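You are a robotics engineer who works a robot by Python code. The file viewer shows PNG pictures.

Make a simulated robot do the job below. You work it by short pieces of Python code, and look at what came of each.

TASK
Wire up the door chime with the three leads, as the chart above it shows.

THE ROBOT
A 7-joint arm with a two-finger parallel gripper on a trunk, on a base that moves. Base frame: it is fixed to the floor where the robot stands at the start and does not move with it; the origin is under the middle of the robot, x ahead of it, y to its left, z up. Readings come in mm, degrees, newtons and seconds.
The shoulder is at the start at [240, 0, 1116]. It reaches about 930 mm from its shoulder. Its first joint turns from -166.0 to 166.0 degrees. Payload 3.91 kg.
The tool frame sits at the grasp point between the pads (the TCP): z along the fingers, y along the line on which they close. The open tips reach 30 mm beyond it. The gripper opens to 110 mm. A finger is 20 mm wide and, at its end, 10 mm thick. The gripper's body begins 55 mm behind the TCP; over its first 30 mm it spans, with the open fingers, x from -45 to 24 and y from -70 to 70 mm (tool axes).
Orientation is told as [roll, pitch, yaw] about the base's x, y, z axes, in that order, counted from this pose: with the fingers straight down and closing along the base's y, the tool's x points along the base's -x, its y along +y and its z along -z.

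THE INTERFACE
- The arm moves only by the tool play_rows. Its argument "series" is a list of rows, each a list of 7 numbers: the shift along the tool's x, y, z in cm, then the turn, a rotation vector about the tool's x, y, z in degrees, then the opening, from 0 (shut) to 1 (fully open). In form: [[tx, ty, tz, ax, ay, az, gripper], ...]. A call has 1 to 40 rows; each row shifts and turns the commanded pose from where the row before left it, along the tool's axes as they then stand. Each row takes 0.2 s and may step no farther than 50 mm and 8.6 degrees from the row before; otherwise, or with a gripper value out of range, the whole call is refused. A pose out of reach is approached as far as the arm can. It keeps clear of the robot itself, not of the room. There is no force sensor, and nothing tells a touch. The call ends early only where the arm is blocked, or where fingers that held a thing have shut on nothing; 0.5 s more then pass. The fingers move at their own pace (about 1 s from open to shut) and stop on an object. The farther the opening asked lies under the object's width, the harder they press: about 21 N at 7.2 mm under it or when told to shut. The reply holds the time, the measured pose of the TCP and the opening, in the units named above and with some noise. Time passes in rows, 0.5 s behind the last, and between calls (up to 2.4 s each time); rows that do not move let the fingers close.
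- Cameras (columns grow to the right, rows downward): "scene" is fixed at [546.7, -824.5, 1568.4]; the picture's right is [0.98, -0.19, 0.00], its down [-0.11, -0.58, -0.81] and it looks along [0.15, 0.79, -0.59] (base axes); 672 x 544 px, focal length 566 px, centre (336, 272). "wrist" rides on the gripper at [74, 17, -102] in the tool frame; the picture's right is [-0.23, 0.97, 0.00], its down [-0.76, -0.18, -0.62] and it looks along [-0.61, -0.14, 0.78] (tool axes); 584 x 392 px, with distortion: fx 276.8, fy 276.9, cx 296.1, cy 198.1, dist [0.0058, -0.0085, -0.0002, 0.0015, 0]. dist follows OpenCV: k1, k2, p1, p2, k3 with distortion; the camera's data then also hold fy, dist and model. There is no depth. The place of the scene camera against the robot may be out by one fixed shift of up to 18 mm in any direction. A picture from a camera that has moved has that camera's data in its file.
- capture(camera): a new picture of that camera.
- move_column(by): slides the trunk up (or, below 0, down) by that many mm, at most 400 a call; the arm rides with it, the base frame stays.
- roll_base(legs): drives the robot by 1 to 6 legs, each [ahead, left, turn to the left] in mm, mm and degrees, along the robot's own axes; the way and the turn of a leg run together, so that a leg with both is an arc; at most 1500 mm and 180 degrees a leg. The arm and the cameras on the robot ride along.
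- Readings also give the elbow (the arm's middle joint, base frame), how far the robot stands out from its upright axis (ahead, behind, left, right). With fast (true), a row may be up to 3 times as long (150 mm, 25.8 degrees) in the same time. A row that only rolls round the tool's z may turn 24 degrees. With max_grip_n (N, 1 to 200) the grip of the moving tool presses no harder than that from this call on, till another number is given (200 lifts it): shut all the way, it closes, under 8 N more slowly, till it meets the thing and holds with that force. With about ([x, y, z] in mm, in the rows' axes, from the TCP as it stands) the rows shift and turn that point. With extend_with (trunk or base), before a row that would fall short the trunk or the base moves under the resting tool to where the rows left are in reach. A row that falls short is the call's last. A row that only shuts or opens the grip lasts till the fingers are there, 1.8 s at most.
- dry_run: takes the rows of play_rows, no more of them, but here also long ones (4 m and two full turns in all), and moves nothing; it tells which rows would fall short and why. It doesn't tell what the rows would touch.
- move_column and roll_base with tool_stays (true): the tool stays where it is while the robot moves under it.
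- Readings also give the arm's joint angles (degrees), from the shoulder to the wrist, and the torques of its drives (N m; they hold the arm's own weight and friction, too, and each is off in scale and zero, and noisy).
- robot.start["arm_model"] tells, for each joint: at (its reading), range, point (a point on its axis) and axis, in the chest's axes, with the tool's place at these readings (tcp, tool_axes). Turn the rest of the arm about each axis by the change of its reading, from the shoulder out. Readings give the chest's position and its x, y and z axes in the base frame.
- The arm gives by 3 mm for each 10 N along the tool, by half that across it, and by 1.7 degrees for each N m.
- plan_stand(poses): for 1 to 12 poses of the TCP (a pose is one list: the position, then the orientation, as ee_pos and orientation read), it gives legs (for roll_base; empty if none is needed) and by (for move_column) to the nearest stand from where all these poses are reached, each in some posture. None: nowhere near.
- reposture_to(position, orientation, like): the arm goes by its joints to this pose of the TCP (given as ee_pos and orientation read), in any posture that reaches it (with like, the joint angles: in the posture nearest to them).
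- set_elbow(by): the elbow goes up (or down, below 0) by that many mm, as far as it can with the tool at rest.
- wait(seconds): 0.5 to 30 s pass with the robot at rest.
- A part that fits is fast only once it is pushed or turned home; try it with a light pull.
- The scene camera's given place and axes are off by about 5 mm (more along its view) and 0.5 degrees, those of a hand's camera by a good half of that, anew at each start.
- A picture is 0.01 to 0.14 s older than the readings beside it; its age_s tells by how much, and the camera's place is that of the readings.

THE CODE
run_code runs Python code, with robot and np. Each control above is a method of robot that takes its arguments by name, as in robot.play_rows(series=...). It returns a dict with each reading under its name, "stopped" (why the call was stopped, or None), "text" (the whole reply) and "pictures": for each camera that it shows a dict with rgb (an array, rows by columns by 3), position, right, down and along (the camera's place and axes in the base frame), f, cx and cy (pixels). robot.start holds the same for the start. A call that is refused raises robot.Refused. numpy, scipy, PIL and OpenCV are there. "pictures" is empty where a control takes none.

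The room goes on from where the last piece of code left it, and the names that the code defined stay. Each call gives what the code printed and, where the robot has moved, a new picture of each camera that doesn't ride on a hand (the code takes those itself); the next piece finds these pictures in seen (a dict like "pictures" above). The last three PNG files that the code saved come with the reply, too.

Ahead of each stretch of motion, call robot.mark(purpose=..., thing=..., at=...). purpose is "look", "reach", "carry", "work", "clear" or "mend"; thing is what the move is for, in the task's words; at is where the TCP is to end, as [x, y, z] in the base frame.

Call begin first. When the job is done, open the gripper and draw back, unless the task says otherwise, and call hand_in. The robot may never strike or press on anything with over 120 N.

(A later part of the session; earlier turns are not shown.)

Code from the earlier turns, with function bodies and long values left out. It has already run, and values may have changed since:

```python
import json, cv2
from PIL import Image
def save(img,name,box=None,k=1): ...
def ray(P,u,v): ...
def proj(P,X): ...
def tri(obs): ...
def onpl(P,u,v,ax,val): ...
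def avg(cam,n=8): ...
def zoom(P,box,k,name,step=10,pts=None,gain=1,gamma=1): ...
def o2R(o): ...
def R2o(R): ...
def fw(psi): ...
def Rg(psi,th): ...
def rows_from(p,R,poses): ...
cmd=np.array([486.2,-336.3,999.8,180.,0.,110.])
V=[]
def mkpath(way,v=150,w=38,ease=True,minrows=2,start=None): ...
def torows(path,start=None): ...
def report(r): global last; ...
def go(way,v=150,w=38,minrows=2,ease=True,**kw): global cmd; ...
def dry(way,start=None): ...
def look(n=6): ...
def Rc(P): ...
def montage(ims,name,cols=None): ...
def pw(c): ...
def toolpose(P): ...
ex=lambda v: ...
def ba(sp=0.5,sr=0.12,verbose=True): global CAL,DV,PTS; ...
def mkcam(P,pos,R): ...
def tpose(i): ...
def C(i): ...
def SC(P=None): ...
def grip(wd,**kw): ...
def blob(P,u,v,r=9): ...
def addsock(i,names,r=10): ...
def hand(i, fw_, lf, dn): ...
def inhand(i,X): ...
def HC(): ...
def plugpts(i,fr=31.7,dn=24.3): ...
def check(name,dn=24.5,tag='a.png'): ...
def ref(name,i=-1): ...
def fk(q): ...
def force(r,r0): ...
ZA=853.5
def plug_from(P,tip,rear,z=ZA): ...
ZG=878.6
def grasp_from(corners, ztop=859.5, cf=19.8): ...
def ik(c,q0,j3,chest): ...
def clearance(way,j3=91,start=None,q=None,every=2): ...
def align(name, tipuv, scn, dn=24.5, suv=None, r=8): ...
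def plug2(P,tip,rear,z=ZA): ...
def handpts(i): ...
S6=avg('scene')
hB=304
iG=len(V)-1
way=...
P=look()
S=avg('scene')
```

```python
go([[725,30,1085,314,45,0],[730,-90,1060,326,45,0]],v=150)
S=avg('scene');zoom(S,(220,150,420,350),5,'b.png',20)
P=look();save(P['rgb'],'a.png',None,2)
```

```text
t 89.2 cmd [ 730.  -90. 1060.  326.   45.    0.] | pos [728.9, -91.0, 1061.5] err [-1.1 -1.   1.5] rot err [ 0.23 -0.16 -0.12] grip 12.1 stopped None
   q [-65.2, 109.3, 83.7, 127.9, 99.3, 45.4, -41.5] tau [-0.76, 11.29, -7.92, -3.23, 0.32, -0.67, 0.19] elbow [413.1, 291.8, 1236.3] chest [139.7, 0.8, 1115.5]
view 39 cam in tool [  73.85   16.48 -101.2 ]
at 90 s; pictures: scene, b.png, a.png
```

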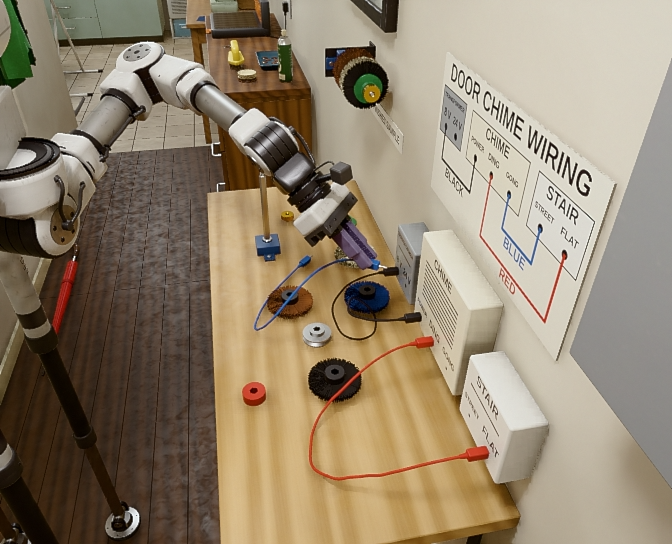

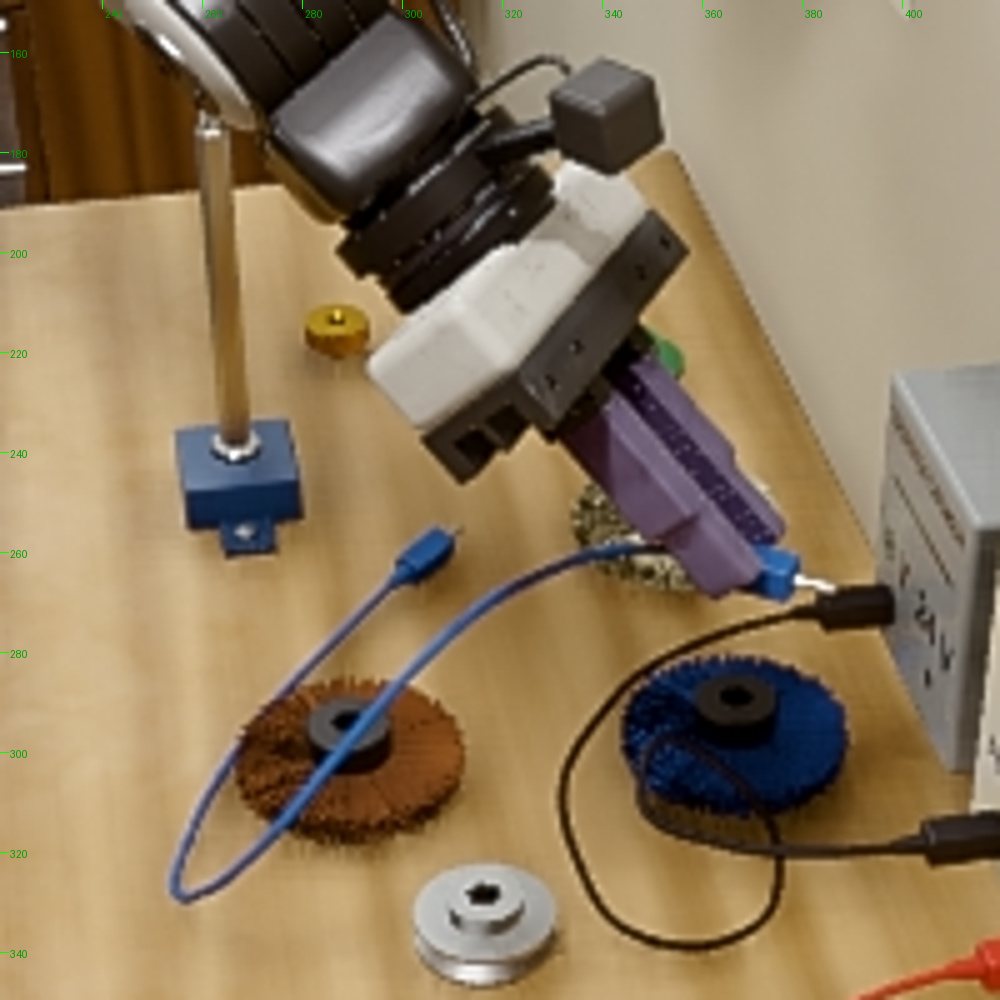

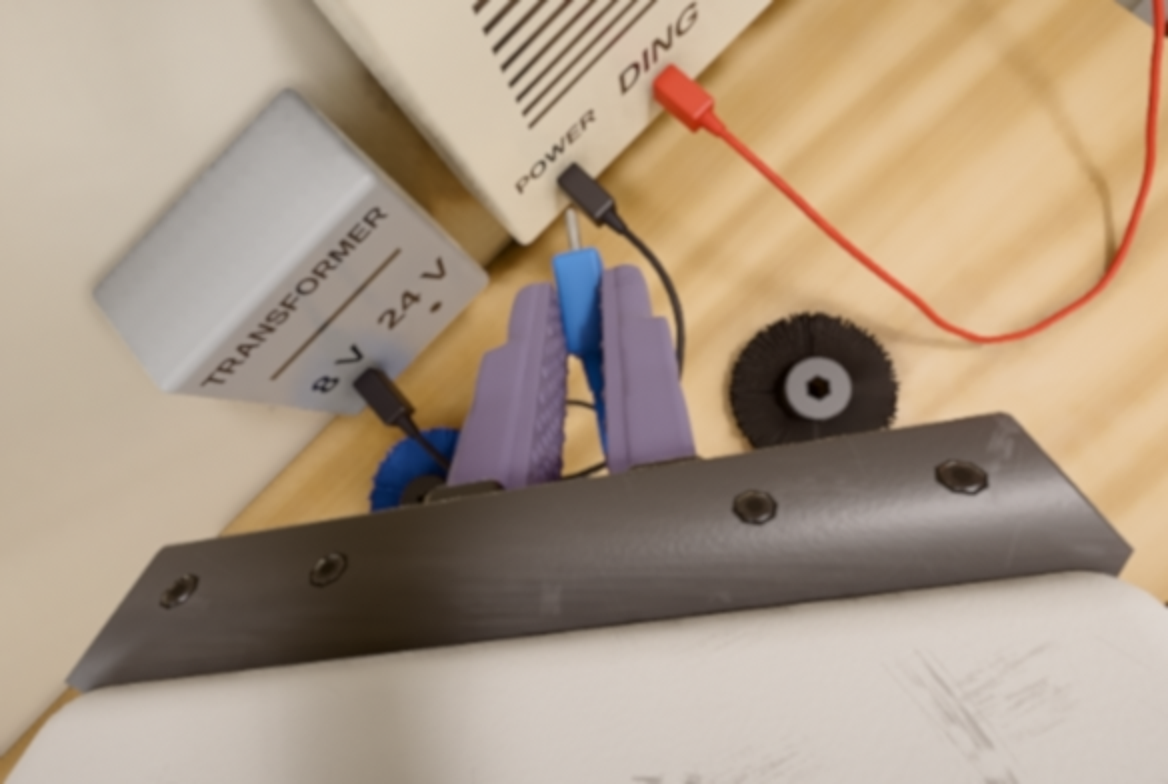

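```python
way=[[748,-170,1030,336,45,0],[760,-240,997,352,45,0],[764,-262,975,360,45,0],[771,-263.2,971.9,360,45,0]]
clearance(way,84,every=1);print();clearance(way,90,every=1)
```

```text
[ 732.  -99. 1057.  327.   45.] q [-63. 108.  84. 127. 102.  47. -44.] elbow [ 425.  289. 1231.] post 217
[ 737. -117. 1051.  329.   45.] q [-59. 105.  84. 127. 107.  52. -50.] elbow [ 448.  280. 1215.] post 203
[ 743. -145. 1040.  332.   45.] q [-53. 101.  84. 126. 114.  59. -57.] elbow [ 482.  260. 1189.] post 177
[ 748. -172. 1029.  336.   45.] q [-46.  97.  84. 125. 120.  67. -63.] elbow [ 513.  233. 1163.] post 146
[ 753. -199. 1018.  341.   45.] q [-39.  93.  84. 122. 126.  75. -69.] elbow [ 541.  200. 1138.] post 121
[ 758. -225. 1006.  348.   45.] q [-32.  89.  84. 119. 131.  84. -76.] elbow [ 564.  161. 1114.] post 121
[ 761. -249.  990.  355.   45.] q [-25.  85.  84. 115. 137.  92. -81.] elbow [ 580.  121. 1089.] post 143
[ 763. -261.  977.  360.   45.] q [-21.  83.  84. 112. 140.  96. -84.] elbow [ 586.   96. 1072.] post 163
[ 771. -263.  972.  360.   45.] q [-21.  82.  84. 111. 141.  95. -83.] elbow [ 586.   93. 1067.] post 165

[ 732.  -99. 1057.  327.   45.] q [-64. 121.  90. 127.  98.  35. -48.] elbow [ 408.  263. 1300.] post 257
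[ 737. -117. 1051.  329.   45.] q [-60. 118.  90. 127. 104.  40. -54.] elbow [ 431.  258. 1284.] post 250
[ 743. -145. 1040.  332.   45.] q [-53. 113.  90. 126. 111.  48. -63.] elbow [ 466.  245. 1258.] post 232
[ 748. -172. 1029.  336.   45.] q [-47. 109.  90. 125. 117.  57. -70.] elbow [ 500.  225. 1230.] post 206
[ 753. -199. 1018.  341.   45.] q [-40. 104.  90. 122. 122.  66. -76.] elbow [ 531.  197. 1203.] post 177
[ 758. -225. 1006.  348.   45.] q [-32.  99.  90. 119. 126.  76. -82.] elbow [ 558.  161. 1175.] post 161
[ 761. -249.  990.  355.   45.] q [-25.  95.  90. 115. 131.  85. -88.] elbow [ 579.  123. 1145.] post 163
[ 763. -261.  977.  360.   45.] q [-21.  91.  90. 112. 134.  90. -91.] elbow [ 588.  100. 1124.] post 172
[ 771. -263.  972.  360.   45.] q [-21.  90.  90. 111. 135.  90. -90.] elbow [ 589.   97. 1117.] post 173
at 90 s; pictures: none, as the robot has not moved
```

```python
go(way[:2]+[[764,-262,975,360,45,0],[770,-263.2,971.9,360,45,0]],v=110)
P=check('GONG');ref('STREET')
montage([zoom(V[iG],(245,90,335,200),8,None),zoom(V[-1],(245,90,335,200),8,None)],'b.png')
zoom(P['scene'],(380,340,460,400),14,'c.png',5,proj(SC(),[hand(-1,a,0,25.3) for a in (50,36,10,0,-10,-20)]))
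```

```text
t 92.4 cmd [ 770.  -263.2  971.9  360.    45.     0. ] | pos [769.3, -264.1, 972.5] err [-0.7 -0.9  0.6] rot err [-0.  -0.  -0.2] grip 12.1 stopped None
   q [-20.1, 102.9, 98.9, 111.1, 126.9, 80.1, -98.2] tau [-0.87, 15.09, -8.75, -2.31, 0.97, 0.11, 0.11] elbow [583.7, 87.9, 1189.4] chest [139.7, 0.8, 1115.4]
view 40 cam in tool [  74.     15.57 -101.36]
[-0.23  0.42  0.49]
STREET (451.5, 52.39) in hand [ 57.18 -90.15 -24.5 ] +cmd [ 827.18 -353.35  947.4 ]
at 93 s; pictures: scene, a.png, b.png, c.png
```

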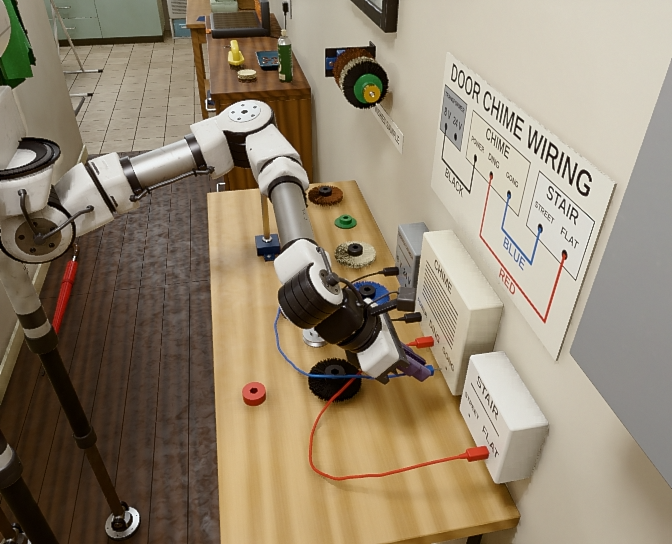

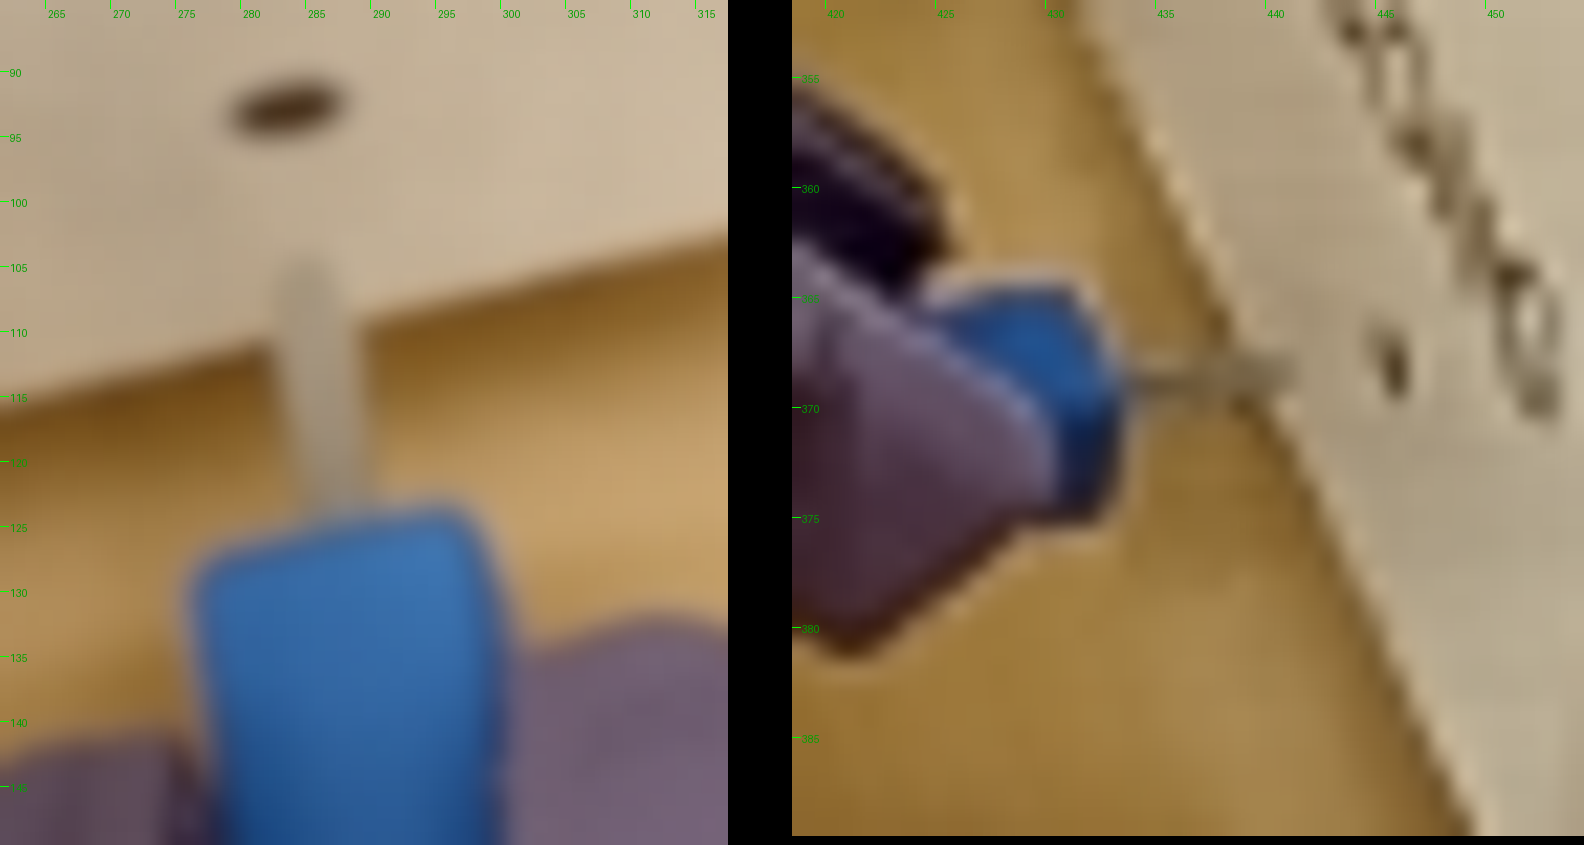

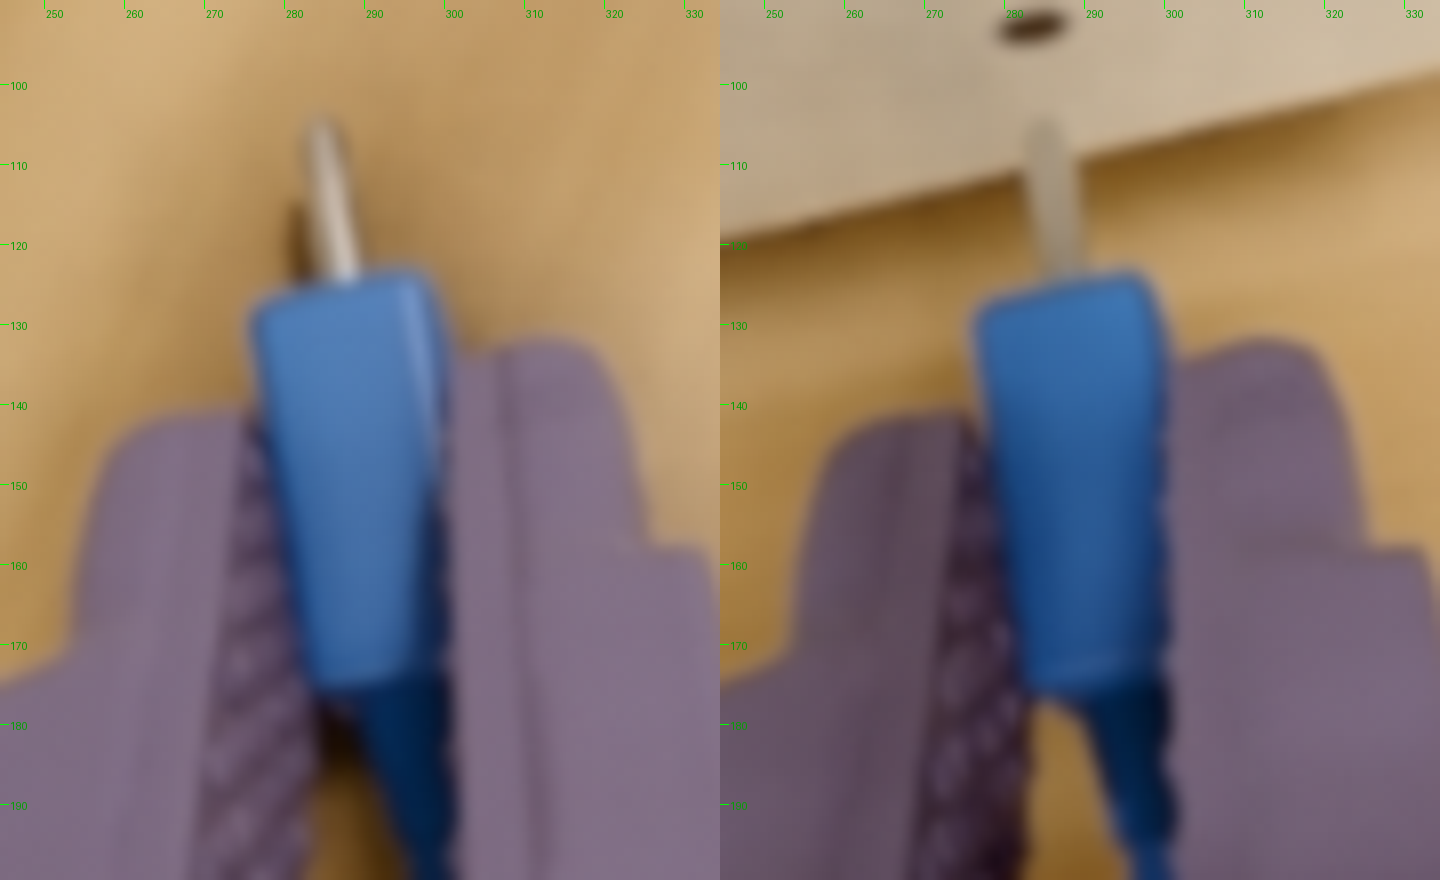

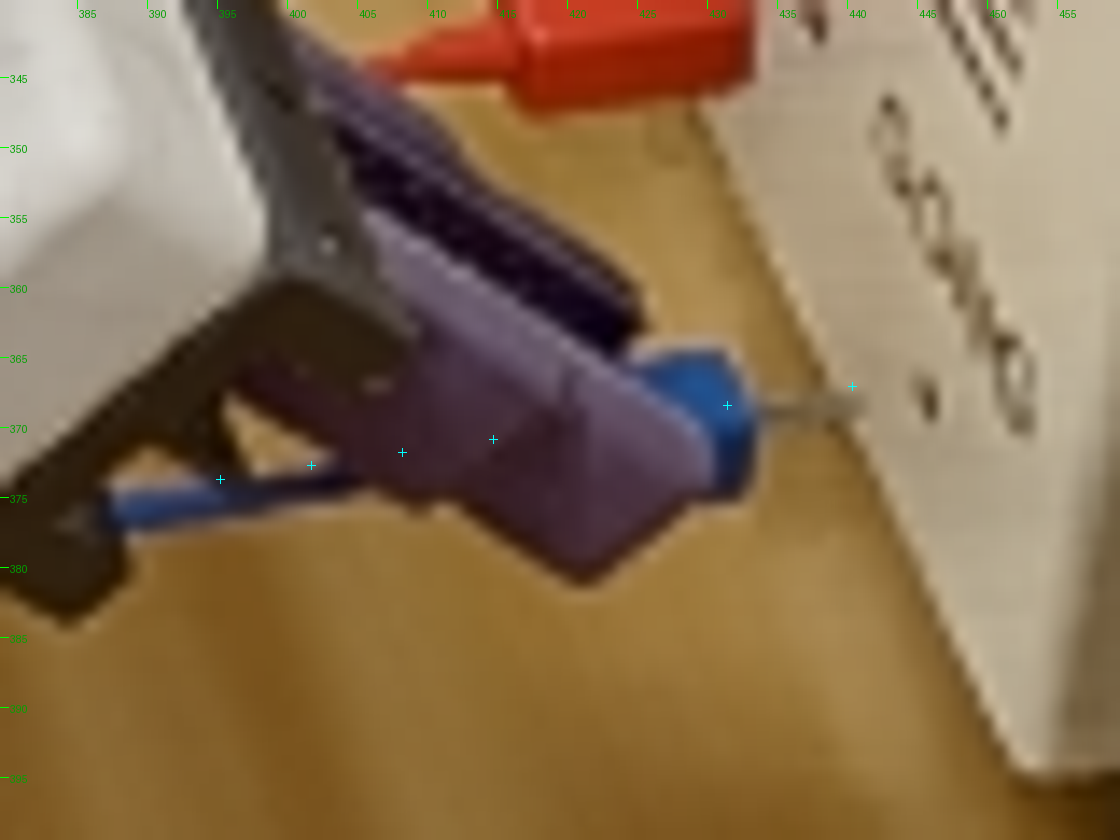

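```python
align('GONG',(284.8,103.7),(439,368.7),25.3);align('GONG',(284.8,103.7),(431.7,369.8),25.3)
free=last
robot.mark(purpose='work',thing='blue plug into the GONG socket',at=[791.4,-263.5,971.9])
go([cmd+[4,-0.3,0,0,0,0],cmd+[11.3,-0.3,0,0,0,0]],v=14);print('F',force(last,free))
P=check('GONG');ref('STREET')
```

```text
socket px (283.67, 92.99) socket [ 57.64  -0.52 -25.3 ] tip [ 51.26  -0.14 -25.3 ] gap 6.382178761907852 dy -0.37111368088718777 dz -0.4204047219136555
socket px (283.67, 92.99) socket [ 57.64  -0.52 -25.3 ] tip [ 51.26  -0.14 -25.3 ] gap 6.382178761907852 dy -0.37111368088718777 dz -0.4004532973892765
t 94.3 cmd [ 781.3 -263.5  971.9  360.    45.     0. ] | pos [780.1, -264.8, 971.5] err [-1.2 -1.3 -0.4] rot err [ 0.07 -0.   -0.03] grip 12.1 stopped None
   q [-19.6, 102.6, 99.1, 109.0, 126.8, 79.4, -97.0] tau [0.9, 15.29, -8.4, -2.65, 0.98, -0.35, 0.09] elbow [583.6, 86.5, 1187.9] chest [139.4, 1.1, 1115.5]
F [-1.2   2.07  1.1 ]
view 41 cam in tool [  74.41   17.06 -101.55]
[-0.37 -1.4  -0.05]
STREET (454.84, 72.05) in hand [ 46.34 -89.36 -24.5 ] +cmd [ 827.64 -352.86  947.4 ]
at 94 s; pictures: scene, a.png
```

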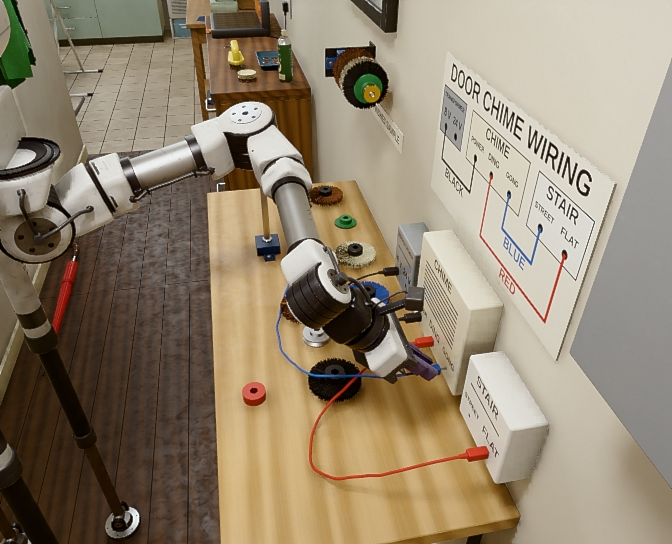

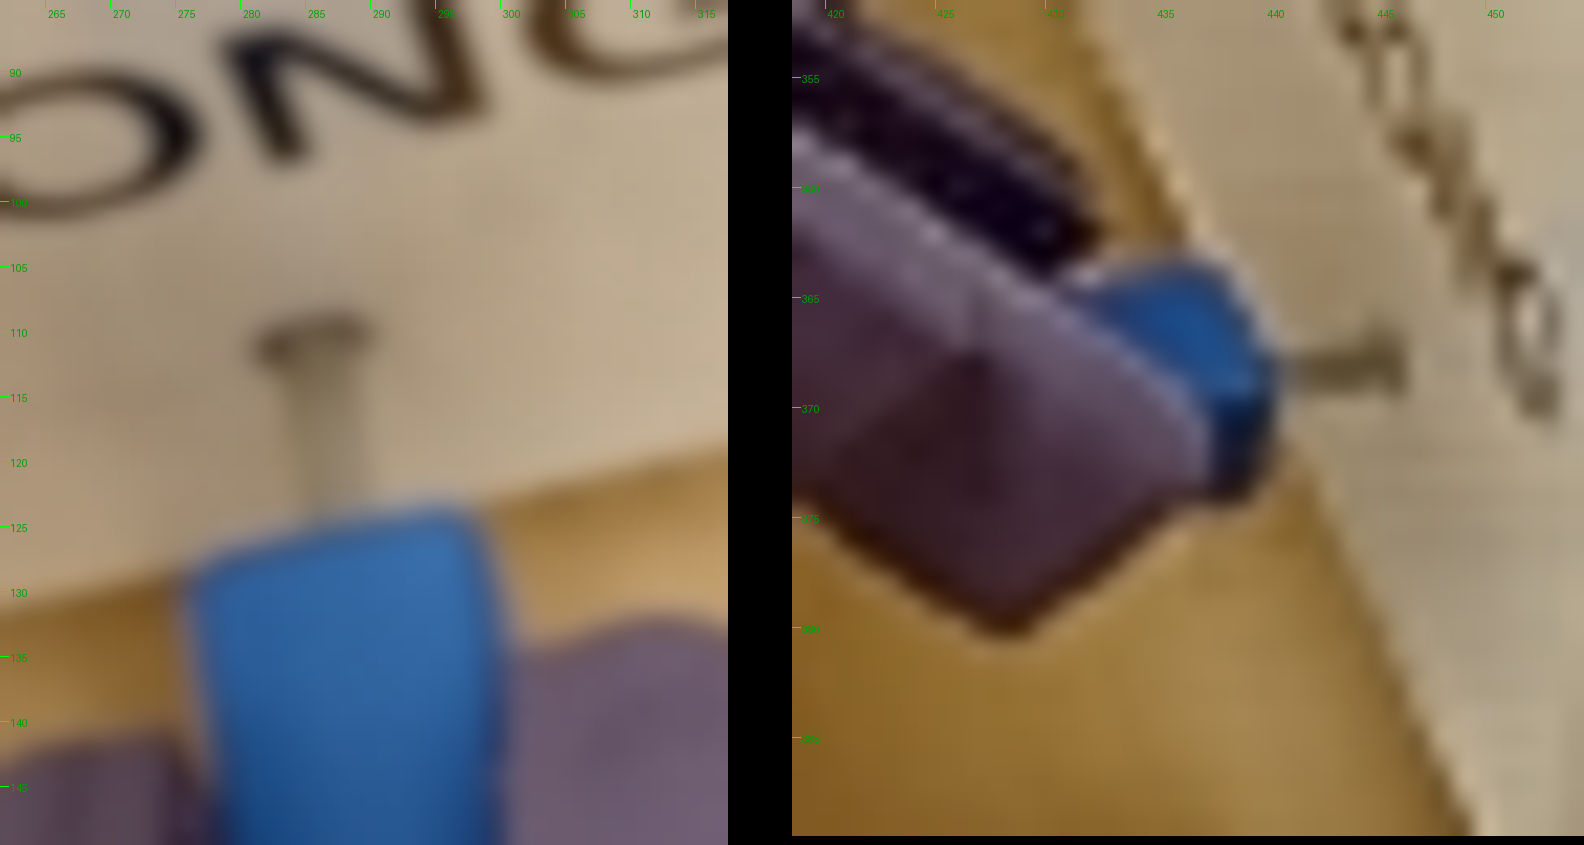

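```python
go([[796.3,cmd[1],cmd[2],360,45,0]],v=16);print('F',force(last,free));look();X=ref('STREET')
dep=57.18-X[0]-6.38;print('depth',dep)
if dep>14.1:
    go([[827.2-X[0]-2,cmd[1],cmd[2],360,45,0]],v=15);print('F',force(last,free))
P=check('GONG',tag='b.png');ref('STREET')
montage([zoom(V[i],(268,100,312,150),12,None,5,gain=1.2) for i in (-2,-1)],'a.png')
save(P['rgb'],'c.png',None,2)
```

```text
t 96.1 cmd [ 796.3 -263.5  971.9  360.    45.     0. ] | pos [790.2, -265.3, 972.5] err [-6.1 -1.8  0.6] rot err [ 0.07  0.5  -0.23] grip 12.1 stopped None
   q [-19.5, 102.3, 98.9, 106.8, 126.1, 78.2, -95.0] tau [-1.83, 17.5, -9.0, -6.02, 2.51, -0.23, 0.14] elbow [586.7, 86.2, 1185.5] chest [140.4, -0.3, 1116.0]
F [-9.47  1.93 -0.22]
view 42 cam in tool [  74.77   15.12 -101.25]
STREET (459.39, 90.64) in hand [ 36.12 -89.26 -24.5 ] +cmd [ 832.42 -352.76  947.4 ]
depth 14.676110644112118
t 97.1 cmd [ 789.08 -263.5   971.9   360.     45.      0.  ] | pos [789.0, -264.6, 973.3] err [-0.08 -1.1   1.4 ] rot err [-0.07 -0.3  -0.17] grip 12.1 stopped None
   q [-19.5, 102.3, 99.1, 107.4, 127.2, 78.5, -95.9] tau [1.05, 14.41, -8.03, 0.36, -0.18, -0.17, 0.08] elbow [583.2, 82.7, 1185.4] chest [140.6, 0.8, 1116.0]
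F [6.25 0.45 0.71]
view 43 cam in tool [ 72.95  16.51 -98.85]
[ 1.53 -0.42 -1.17]
STREET (459.43, 91.07) in hand [ 35.9  -89.23 -24.5 ] +cmd [ 824.97 -352.73  947.4 ]
at 97 s; pictures: scene, b.png, a.png, c.png
```

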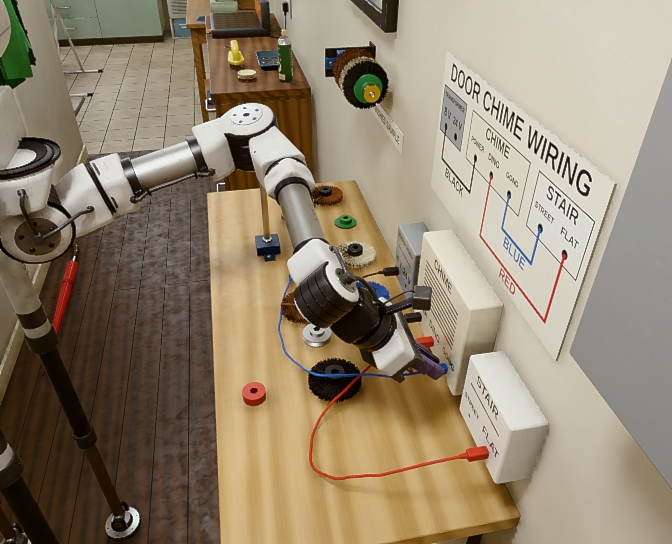

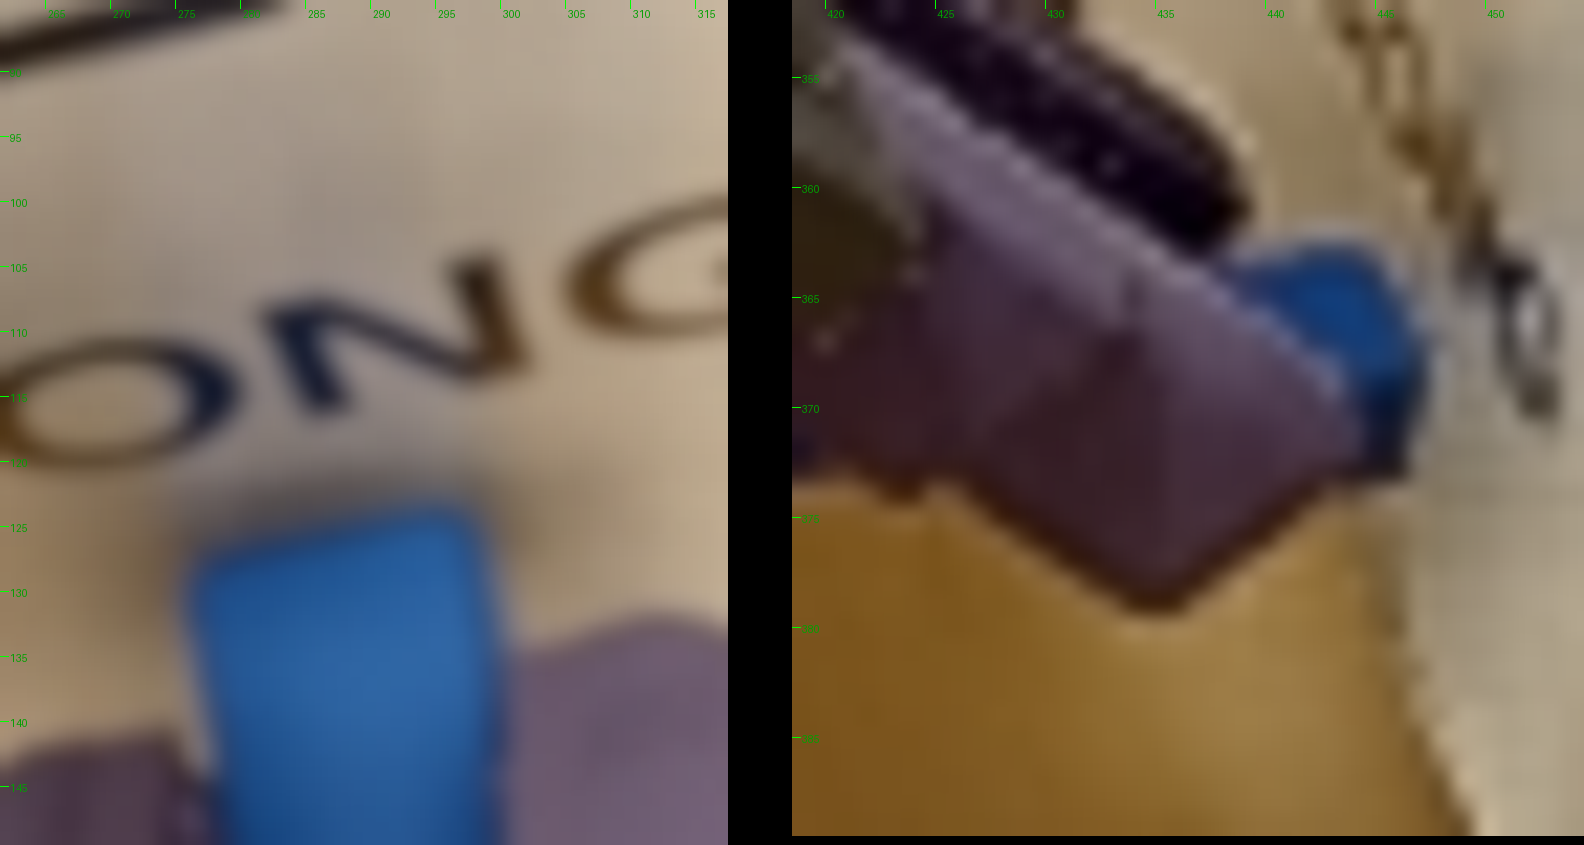

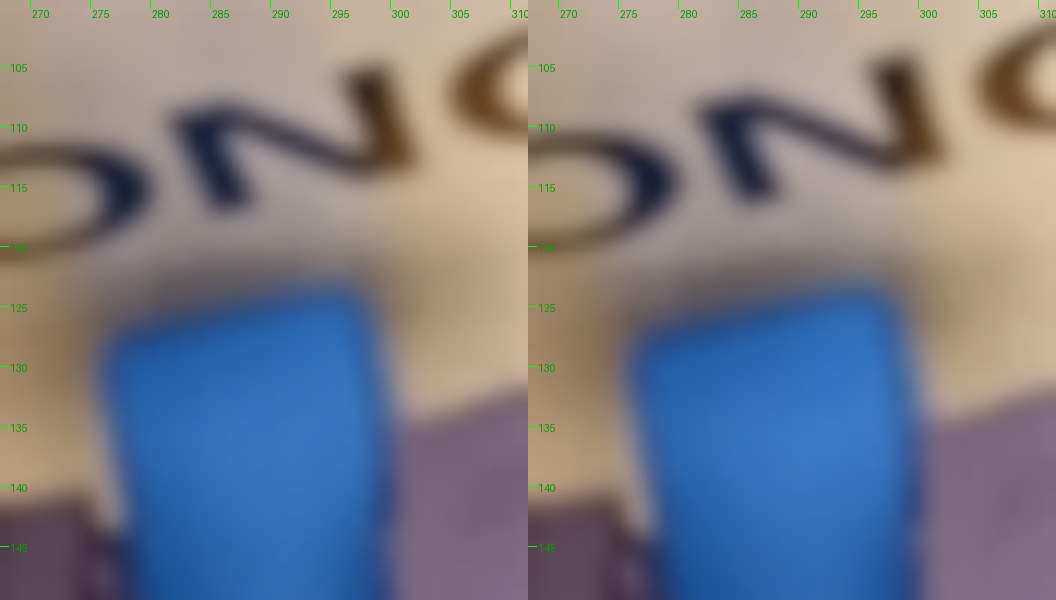

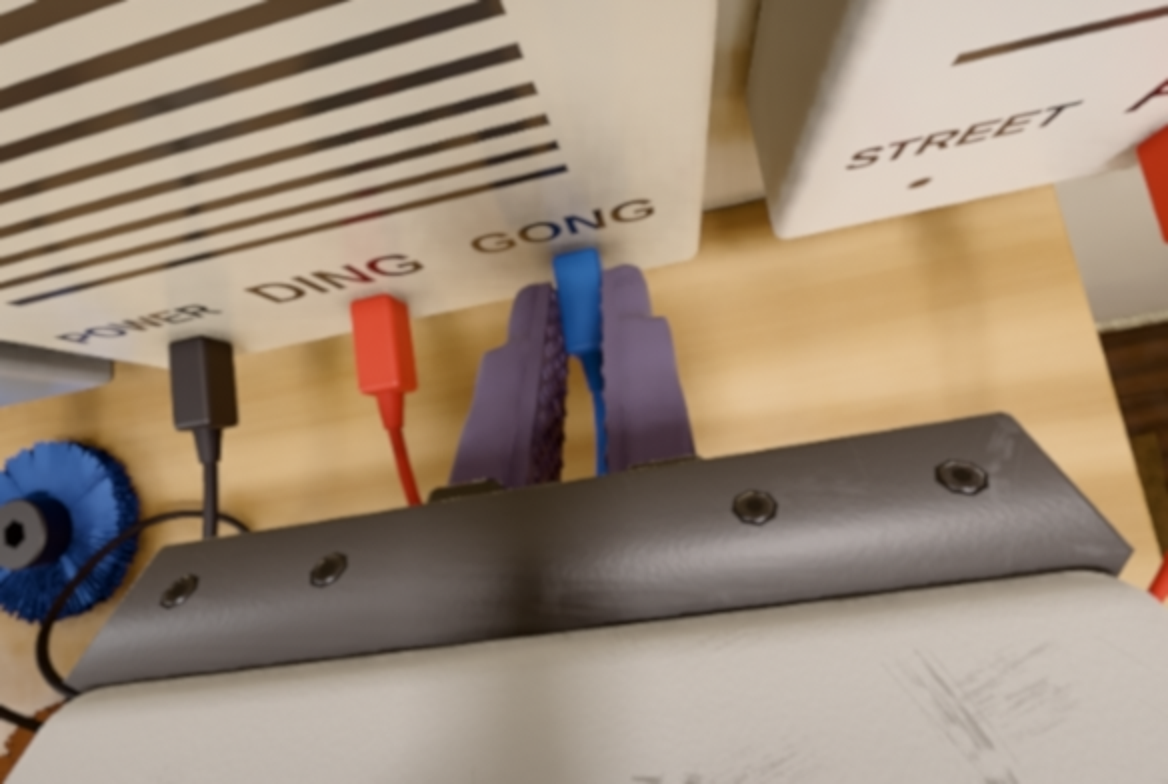

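```python
montage([zoom(a,(245,255,345,365),6,None,10) for a in (S6,V[39].get('scene',S),V[40]['scene'],V[43]['scene'])],'a.png',2)
```

```text
at 97 s; pictures: a.png
```

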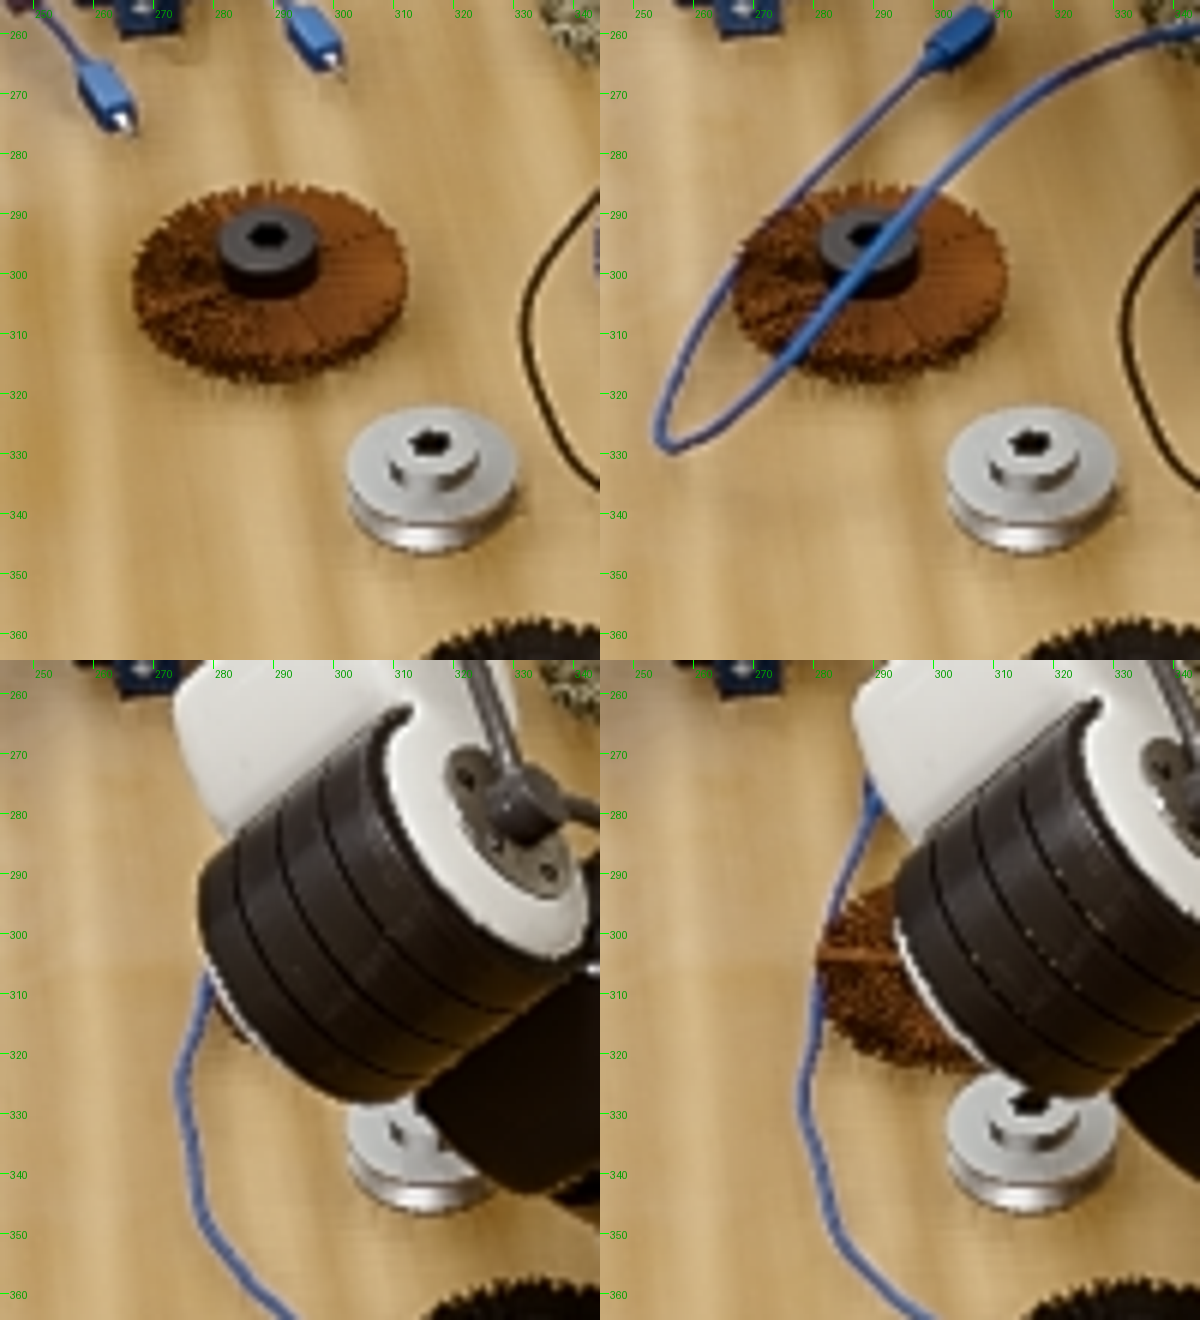

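```python
print(onpl(SC(),290,279,2,ZA),onpl(SC(),283,297,2,851))
robot.mark(purpose='clear',thing='blue plug in the GONG socket',at=[770,-260,1010])
grip(27)
go([[770,-260,1010,360,45,28]],ease=False)
robot.mark(purpose='reach',thing='blue lead, second plug',at=[640,115,ZG])
way=[[720,-110,1030,388,45,28],[645,50,1005,430,45,28]]
dry(way);go(way)
P=look();save(P['rgb'],'a.png',None,2);P['scene']=avg('scene');zoom(P['scene'],(235,220,375,380),7,'b.png')
```

```text
[642.18 122.44 853.5 ] [620.65  68.95 851.  ]
t 97.9 cmd [ 789.08 -263.5   971.9   360.     45.     27.  ] | pos [788.0, -265.8, 970.9] err [-1.08 -2.3  -1.  ] rot err [ 0.14  0.1  -0.06] grip 27.0 stopped None
   q [-19.4, 102.2, 99.1, 107.5, 126.9, 78.7, -95.9] tau [-0.81, 16.49, -9.1, -2.25, 0.77, 0.15, 0.13] elbow [584.3, 84.1, 1186.9] chest [140.3, 0.7, 1116.0]
t 98.7 cmd [ 770. -260. 1010.  360.   45.   28.] | pos [768.2, -261.1, 1009.8] err [-1.8 -1.1 -0.2] rot err [ 0.14  0.1  -0.06] grip 27.0 stopped None
   q [-21.2, 105.3, 94.8, 110.9, 122.8, 81.6, -95.4] tau [-0.31, 15.16, -8.6, -2.85, 0.77, 0.19, 0.09] elbow [578.6, 94.2, 1206.8] chest [140.3, 0.7, 1116.0]
every row is in reach
t 101.9 cmd [ 645.   50. 1005.  430.   45.   28.] | pos [645.7, 47.7, 1005.8] err [ 0.7 -2.3  0.8] rot err [-0.14 -0.1  -0.04] grip 27.0 stopped None
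   q [-51.4, 111.7, 94.3, 130.0, 101.0, 110.4, -144.8] tau [-0.6, 11.99, -6.3, -2.49, 0.58, 0.87, 0.05] elbow [475.9, 238.7, 1246.9] chest [140.4, 0.8, 1116.4]
view 44 cam in tool [  73.05   18.03 -100.79]
at 102 s; pictures: scene, a.png, b.png
```

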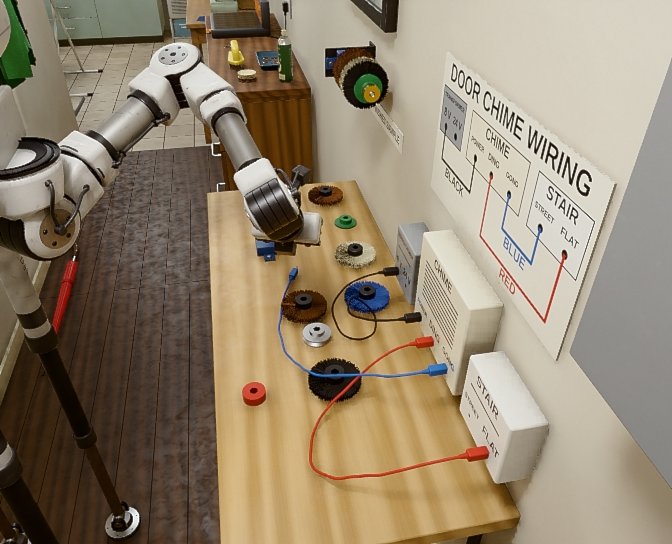

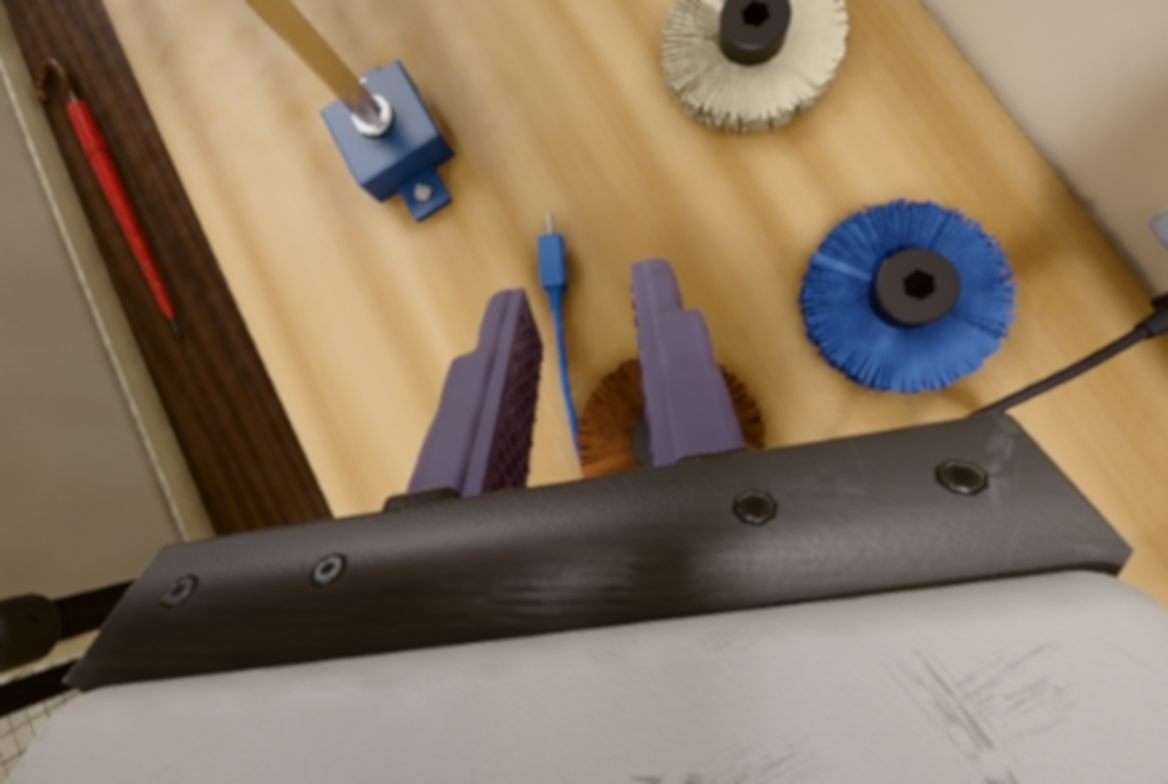

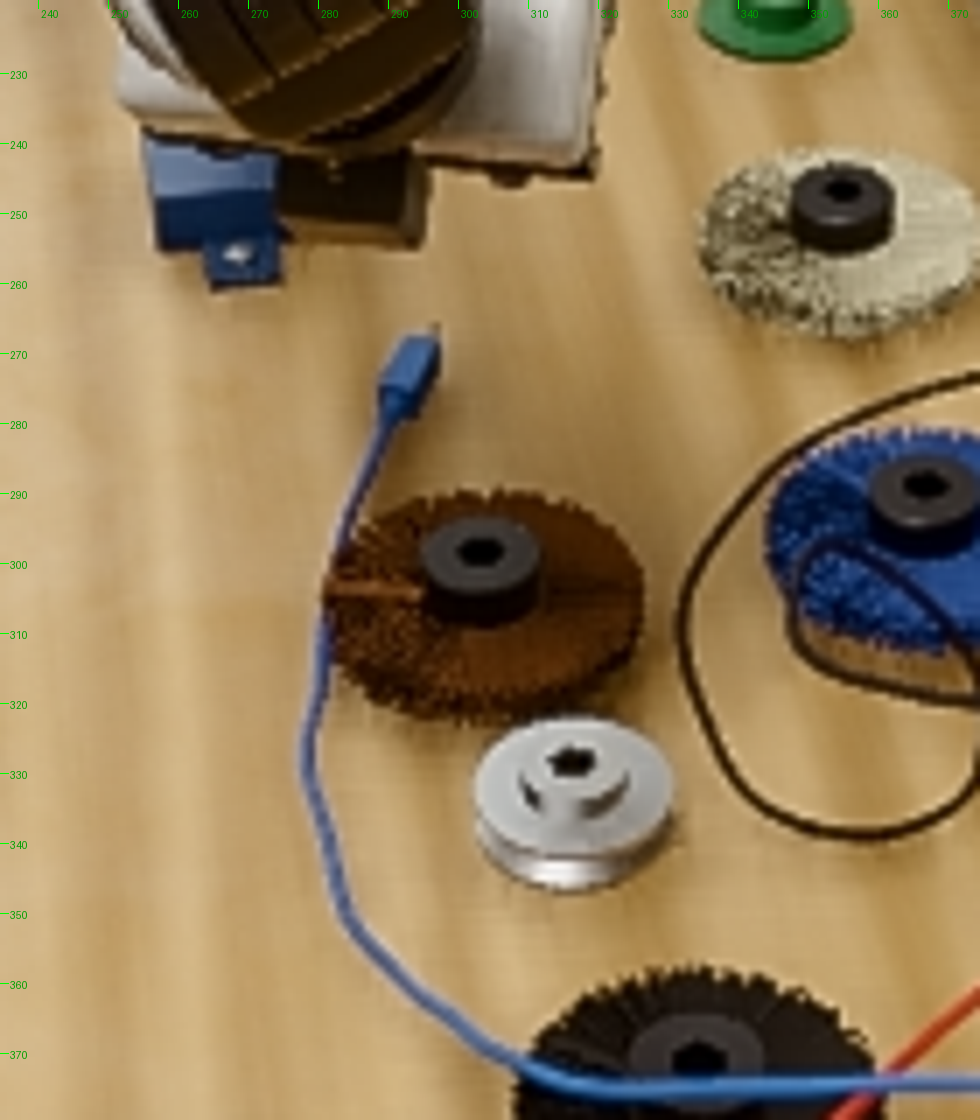

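```python
def topdown(P,c,z,r=55,k=5):
    a=np.arange(-r,r,1/k);X,Y=np.meshgrid(c[0]+a,c[1]-a);uv=proj(P,np.stack([X.ravel(),Y.ravel(),np.full(X.size,z)],1)).reshape(X.shape+(2,)).astype(np.float32)
    return cv2.remap(P['rgb'].astype(np.float32),uv[...,0],uv[...,1],cv2.INTER_CUBIC)
Sn=V[44]['scene']
br0=onpl(SC(),289,293.7,2,874.5);br1=onpl(SC(),303,298.3,2,874.5);print(br0,br1,br1-br0,np.linalg.norm(br1-br0))
print(tri([(C(35),308.5,25),(C(38),411.3,184.7),(SC(),289,293.7)]))
ims=[topdown(SC(S6),br0,862),topdown(SC(Sn),br1,862),topdown(C(38),br0,862),topdown(C(35),br0,874.5)]
montage([Image.fromarray(np.clip(255*(np.clip(i,0,255)/255)**0.7,0,255).astype(np.uint8)) for i in ims],'a.png',2)
g,h=plug2(C(44),(274.3,105.5),(276.5,143.5));print(g,h)
pre=g-6*fw(h);way=[[pre[0],pre[1]-10,945,h,45,28],[pre[0],pre[1],905,h,45,28]]
dry(way+[[g[0],g[1],ZG,h,45,20]]);clearance(way,110,every=1)
```

```text
[630.86  47.55 874.5 ] [655.43  28.16 874.5 ] [ 24.57 -19.39   0.  ] 31.297967579229727
(array([630.46,  47.99, 873.81]), [0.6, 0.6, 0.5])
tip [661.57 163.46 853.5 ] rear [643.65 126.43 853.5 ] len 41.13644911629955 heading 424.17176154113974
[641.03 121.03 853.5 ] 424.17176154113974
every row is in reach
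[ 644.   57. 1001.  429.   45.] q [ -46.  136.  110.  131.   90.   85. -147.] elbow [ 443.  166. 1367.] post 202
[642.  70. 991. 428.  45.] q [ -49.  134.  110.  133.   94.   84. -146.] elbow [ 440.  180. 1359.] post 189
[640.  88. 973. 425.  45.] q [ -53.  130.  110.  135.  101.   85. -145.] elbow [ 439.  206. 1339.] post 171
[639. 102. 953. 424.  45.] q [ -56.  124.  110.  136.  108.   88. -145.] elbow [ 441.  235. 1305.] post 157
[638. 111. 930. 424.  45.] q [ -58.  115.  110.  135.  114.   94. -143.] elbow [ 445.  263. 1260.] post 148
[638. 115. 913. 424.  45.] q [ -59.  109.  110.  135.  119.   97. -142.] elbow [ 446.  278. 1225.] post 145
[638. 116. 905. 424.  45.] q [ -60.  106.  110.  135.  121.   99. -141.] elbow [ 446.  284. 1207.] post 144
at 102 s; pictures: scene, a.png
```

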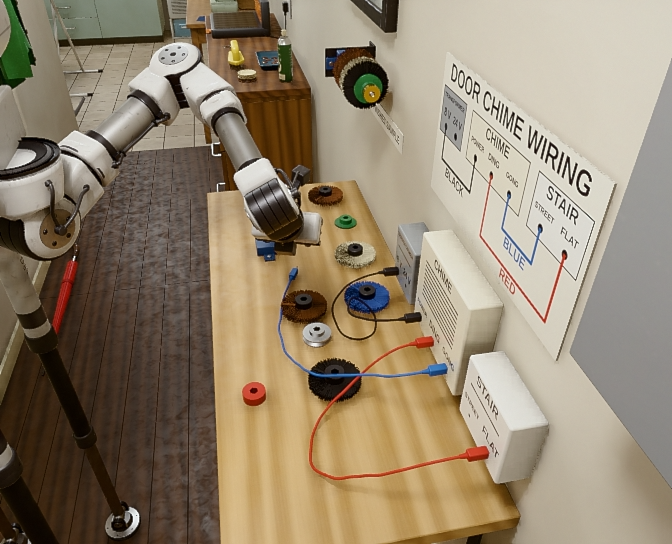

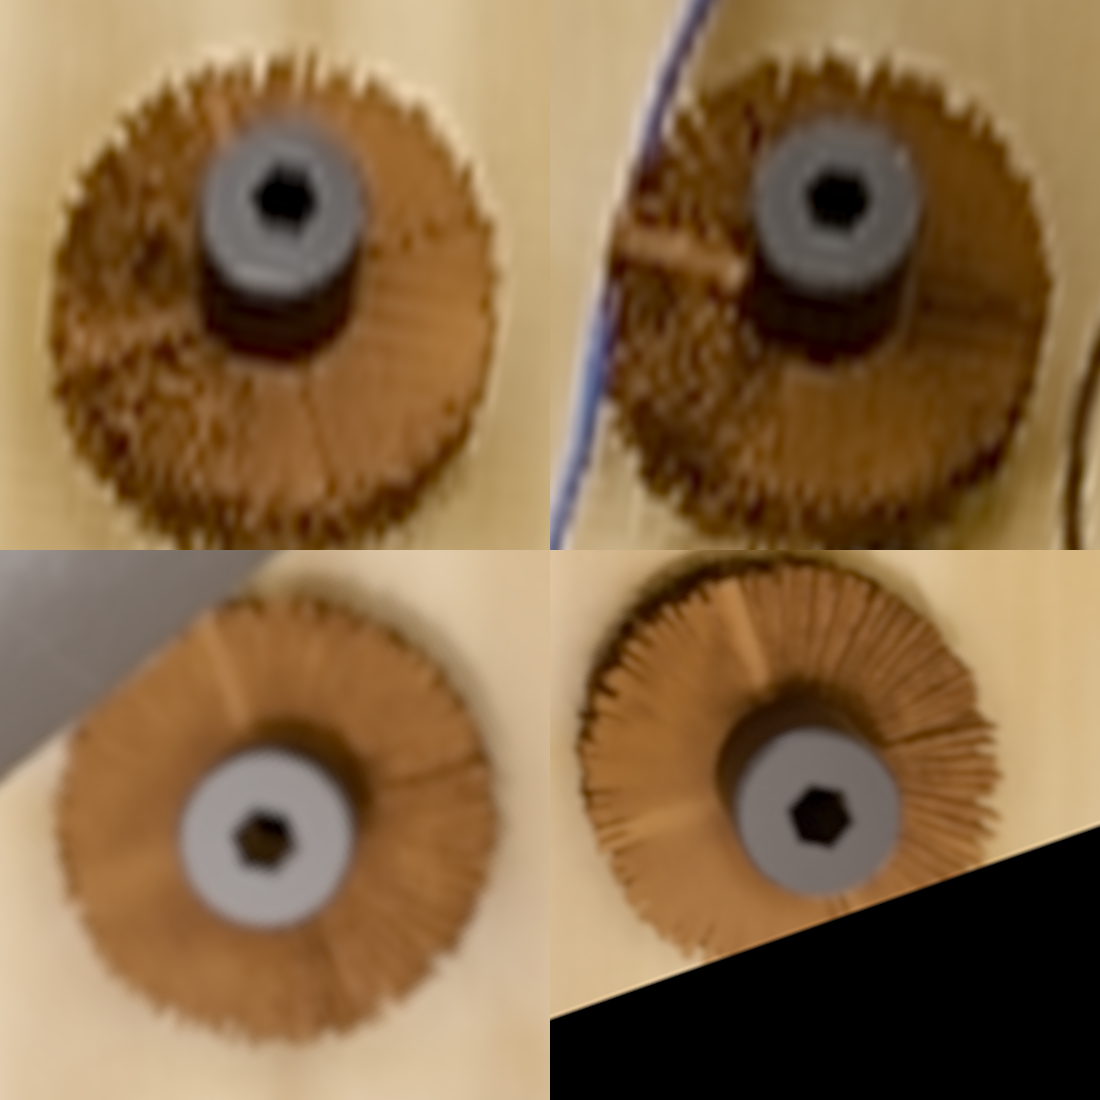

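```python
robot.mark(purpose='reach',thing='blue lead, second plug',at=[float(g[0]),float(g[1]),ZG])
go(way,v=120)
P=look();zoom(P,(220,90,380,230),7,'a.png',10);print(toolpose(P)[0]-cmd[:3]);save(P['rgb'],'b.png',None,2)
```

```text
t 103.9 cmd [638.42 115.63 905.   424.17  45.    28.  ] | pos [638.0, 115.3, 905.0] err [-0.42 -0.33  0.  ] rot err [-0.06 -0.13 -0.41] grip 27.0 stopped None
   q [-59.9, 106.0, 109.6, 135.0, 121.7, 99.5, -140.9] tau [-0.43, 12.6, -6.72, -1.12, 0.59, 0.72, 0.01] elbow [442.9, 286.3, 1205.5] chest [140.4, 0.7, 1116.4]
view 45 cam in tool [  74.13   18.35 -101.59]
[ 1.16 -0.74  0.12]
at 104 s; pictures: scene, a.png, b.png
```

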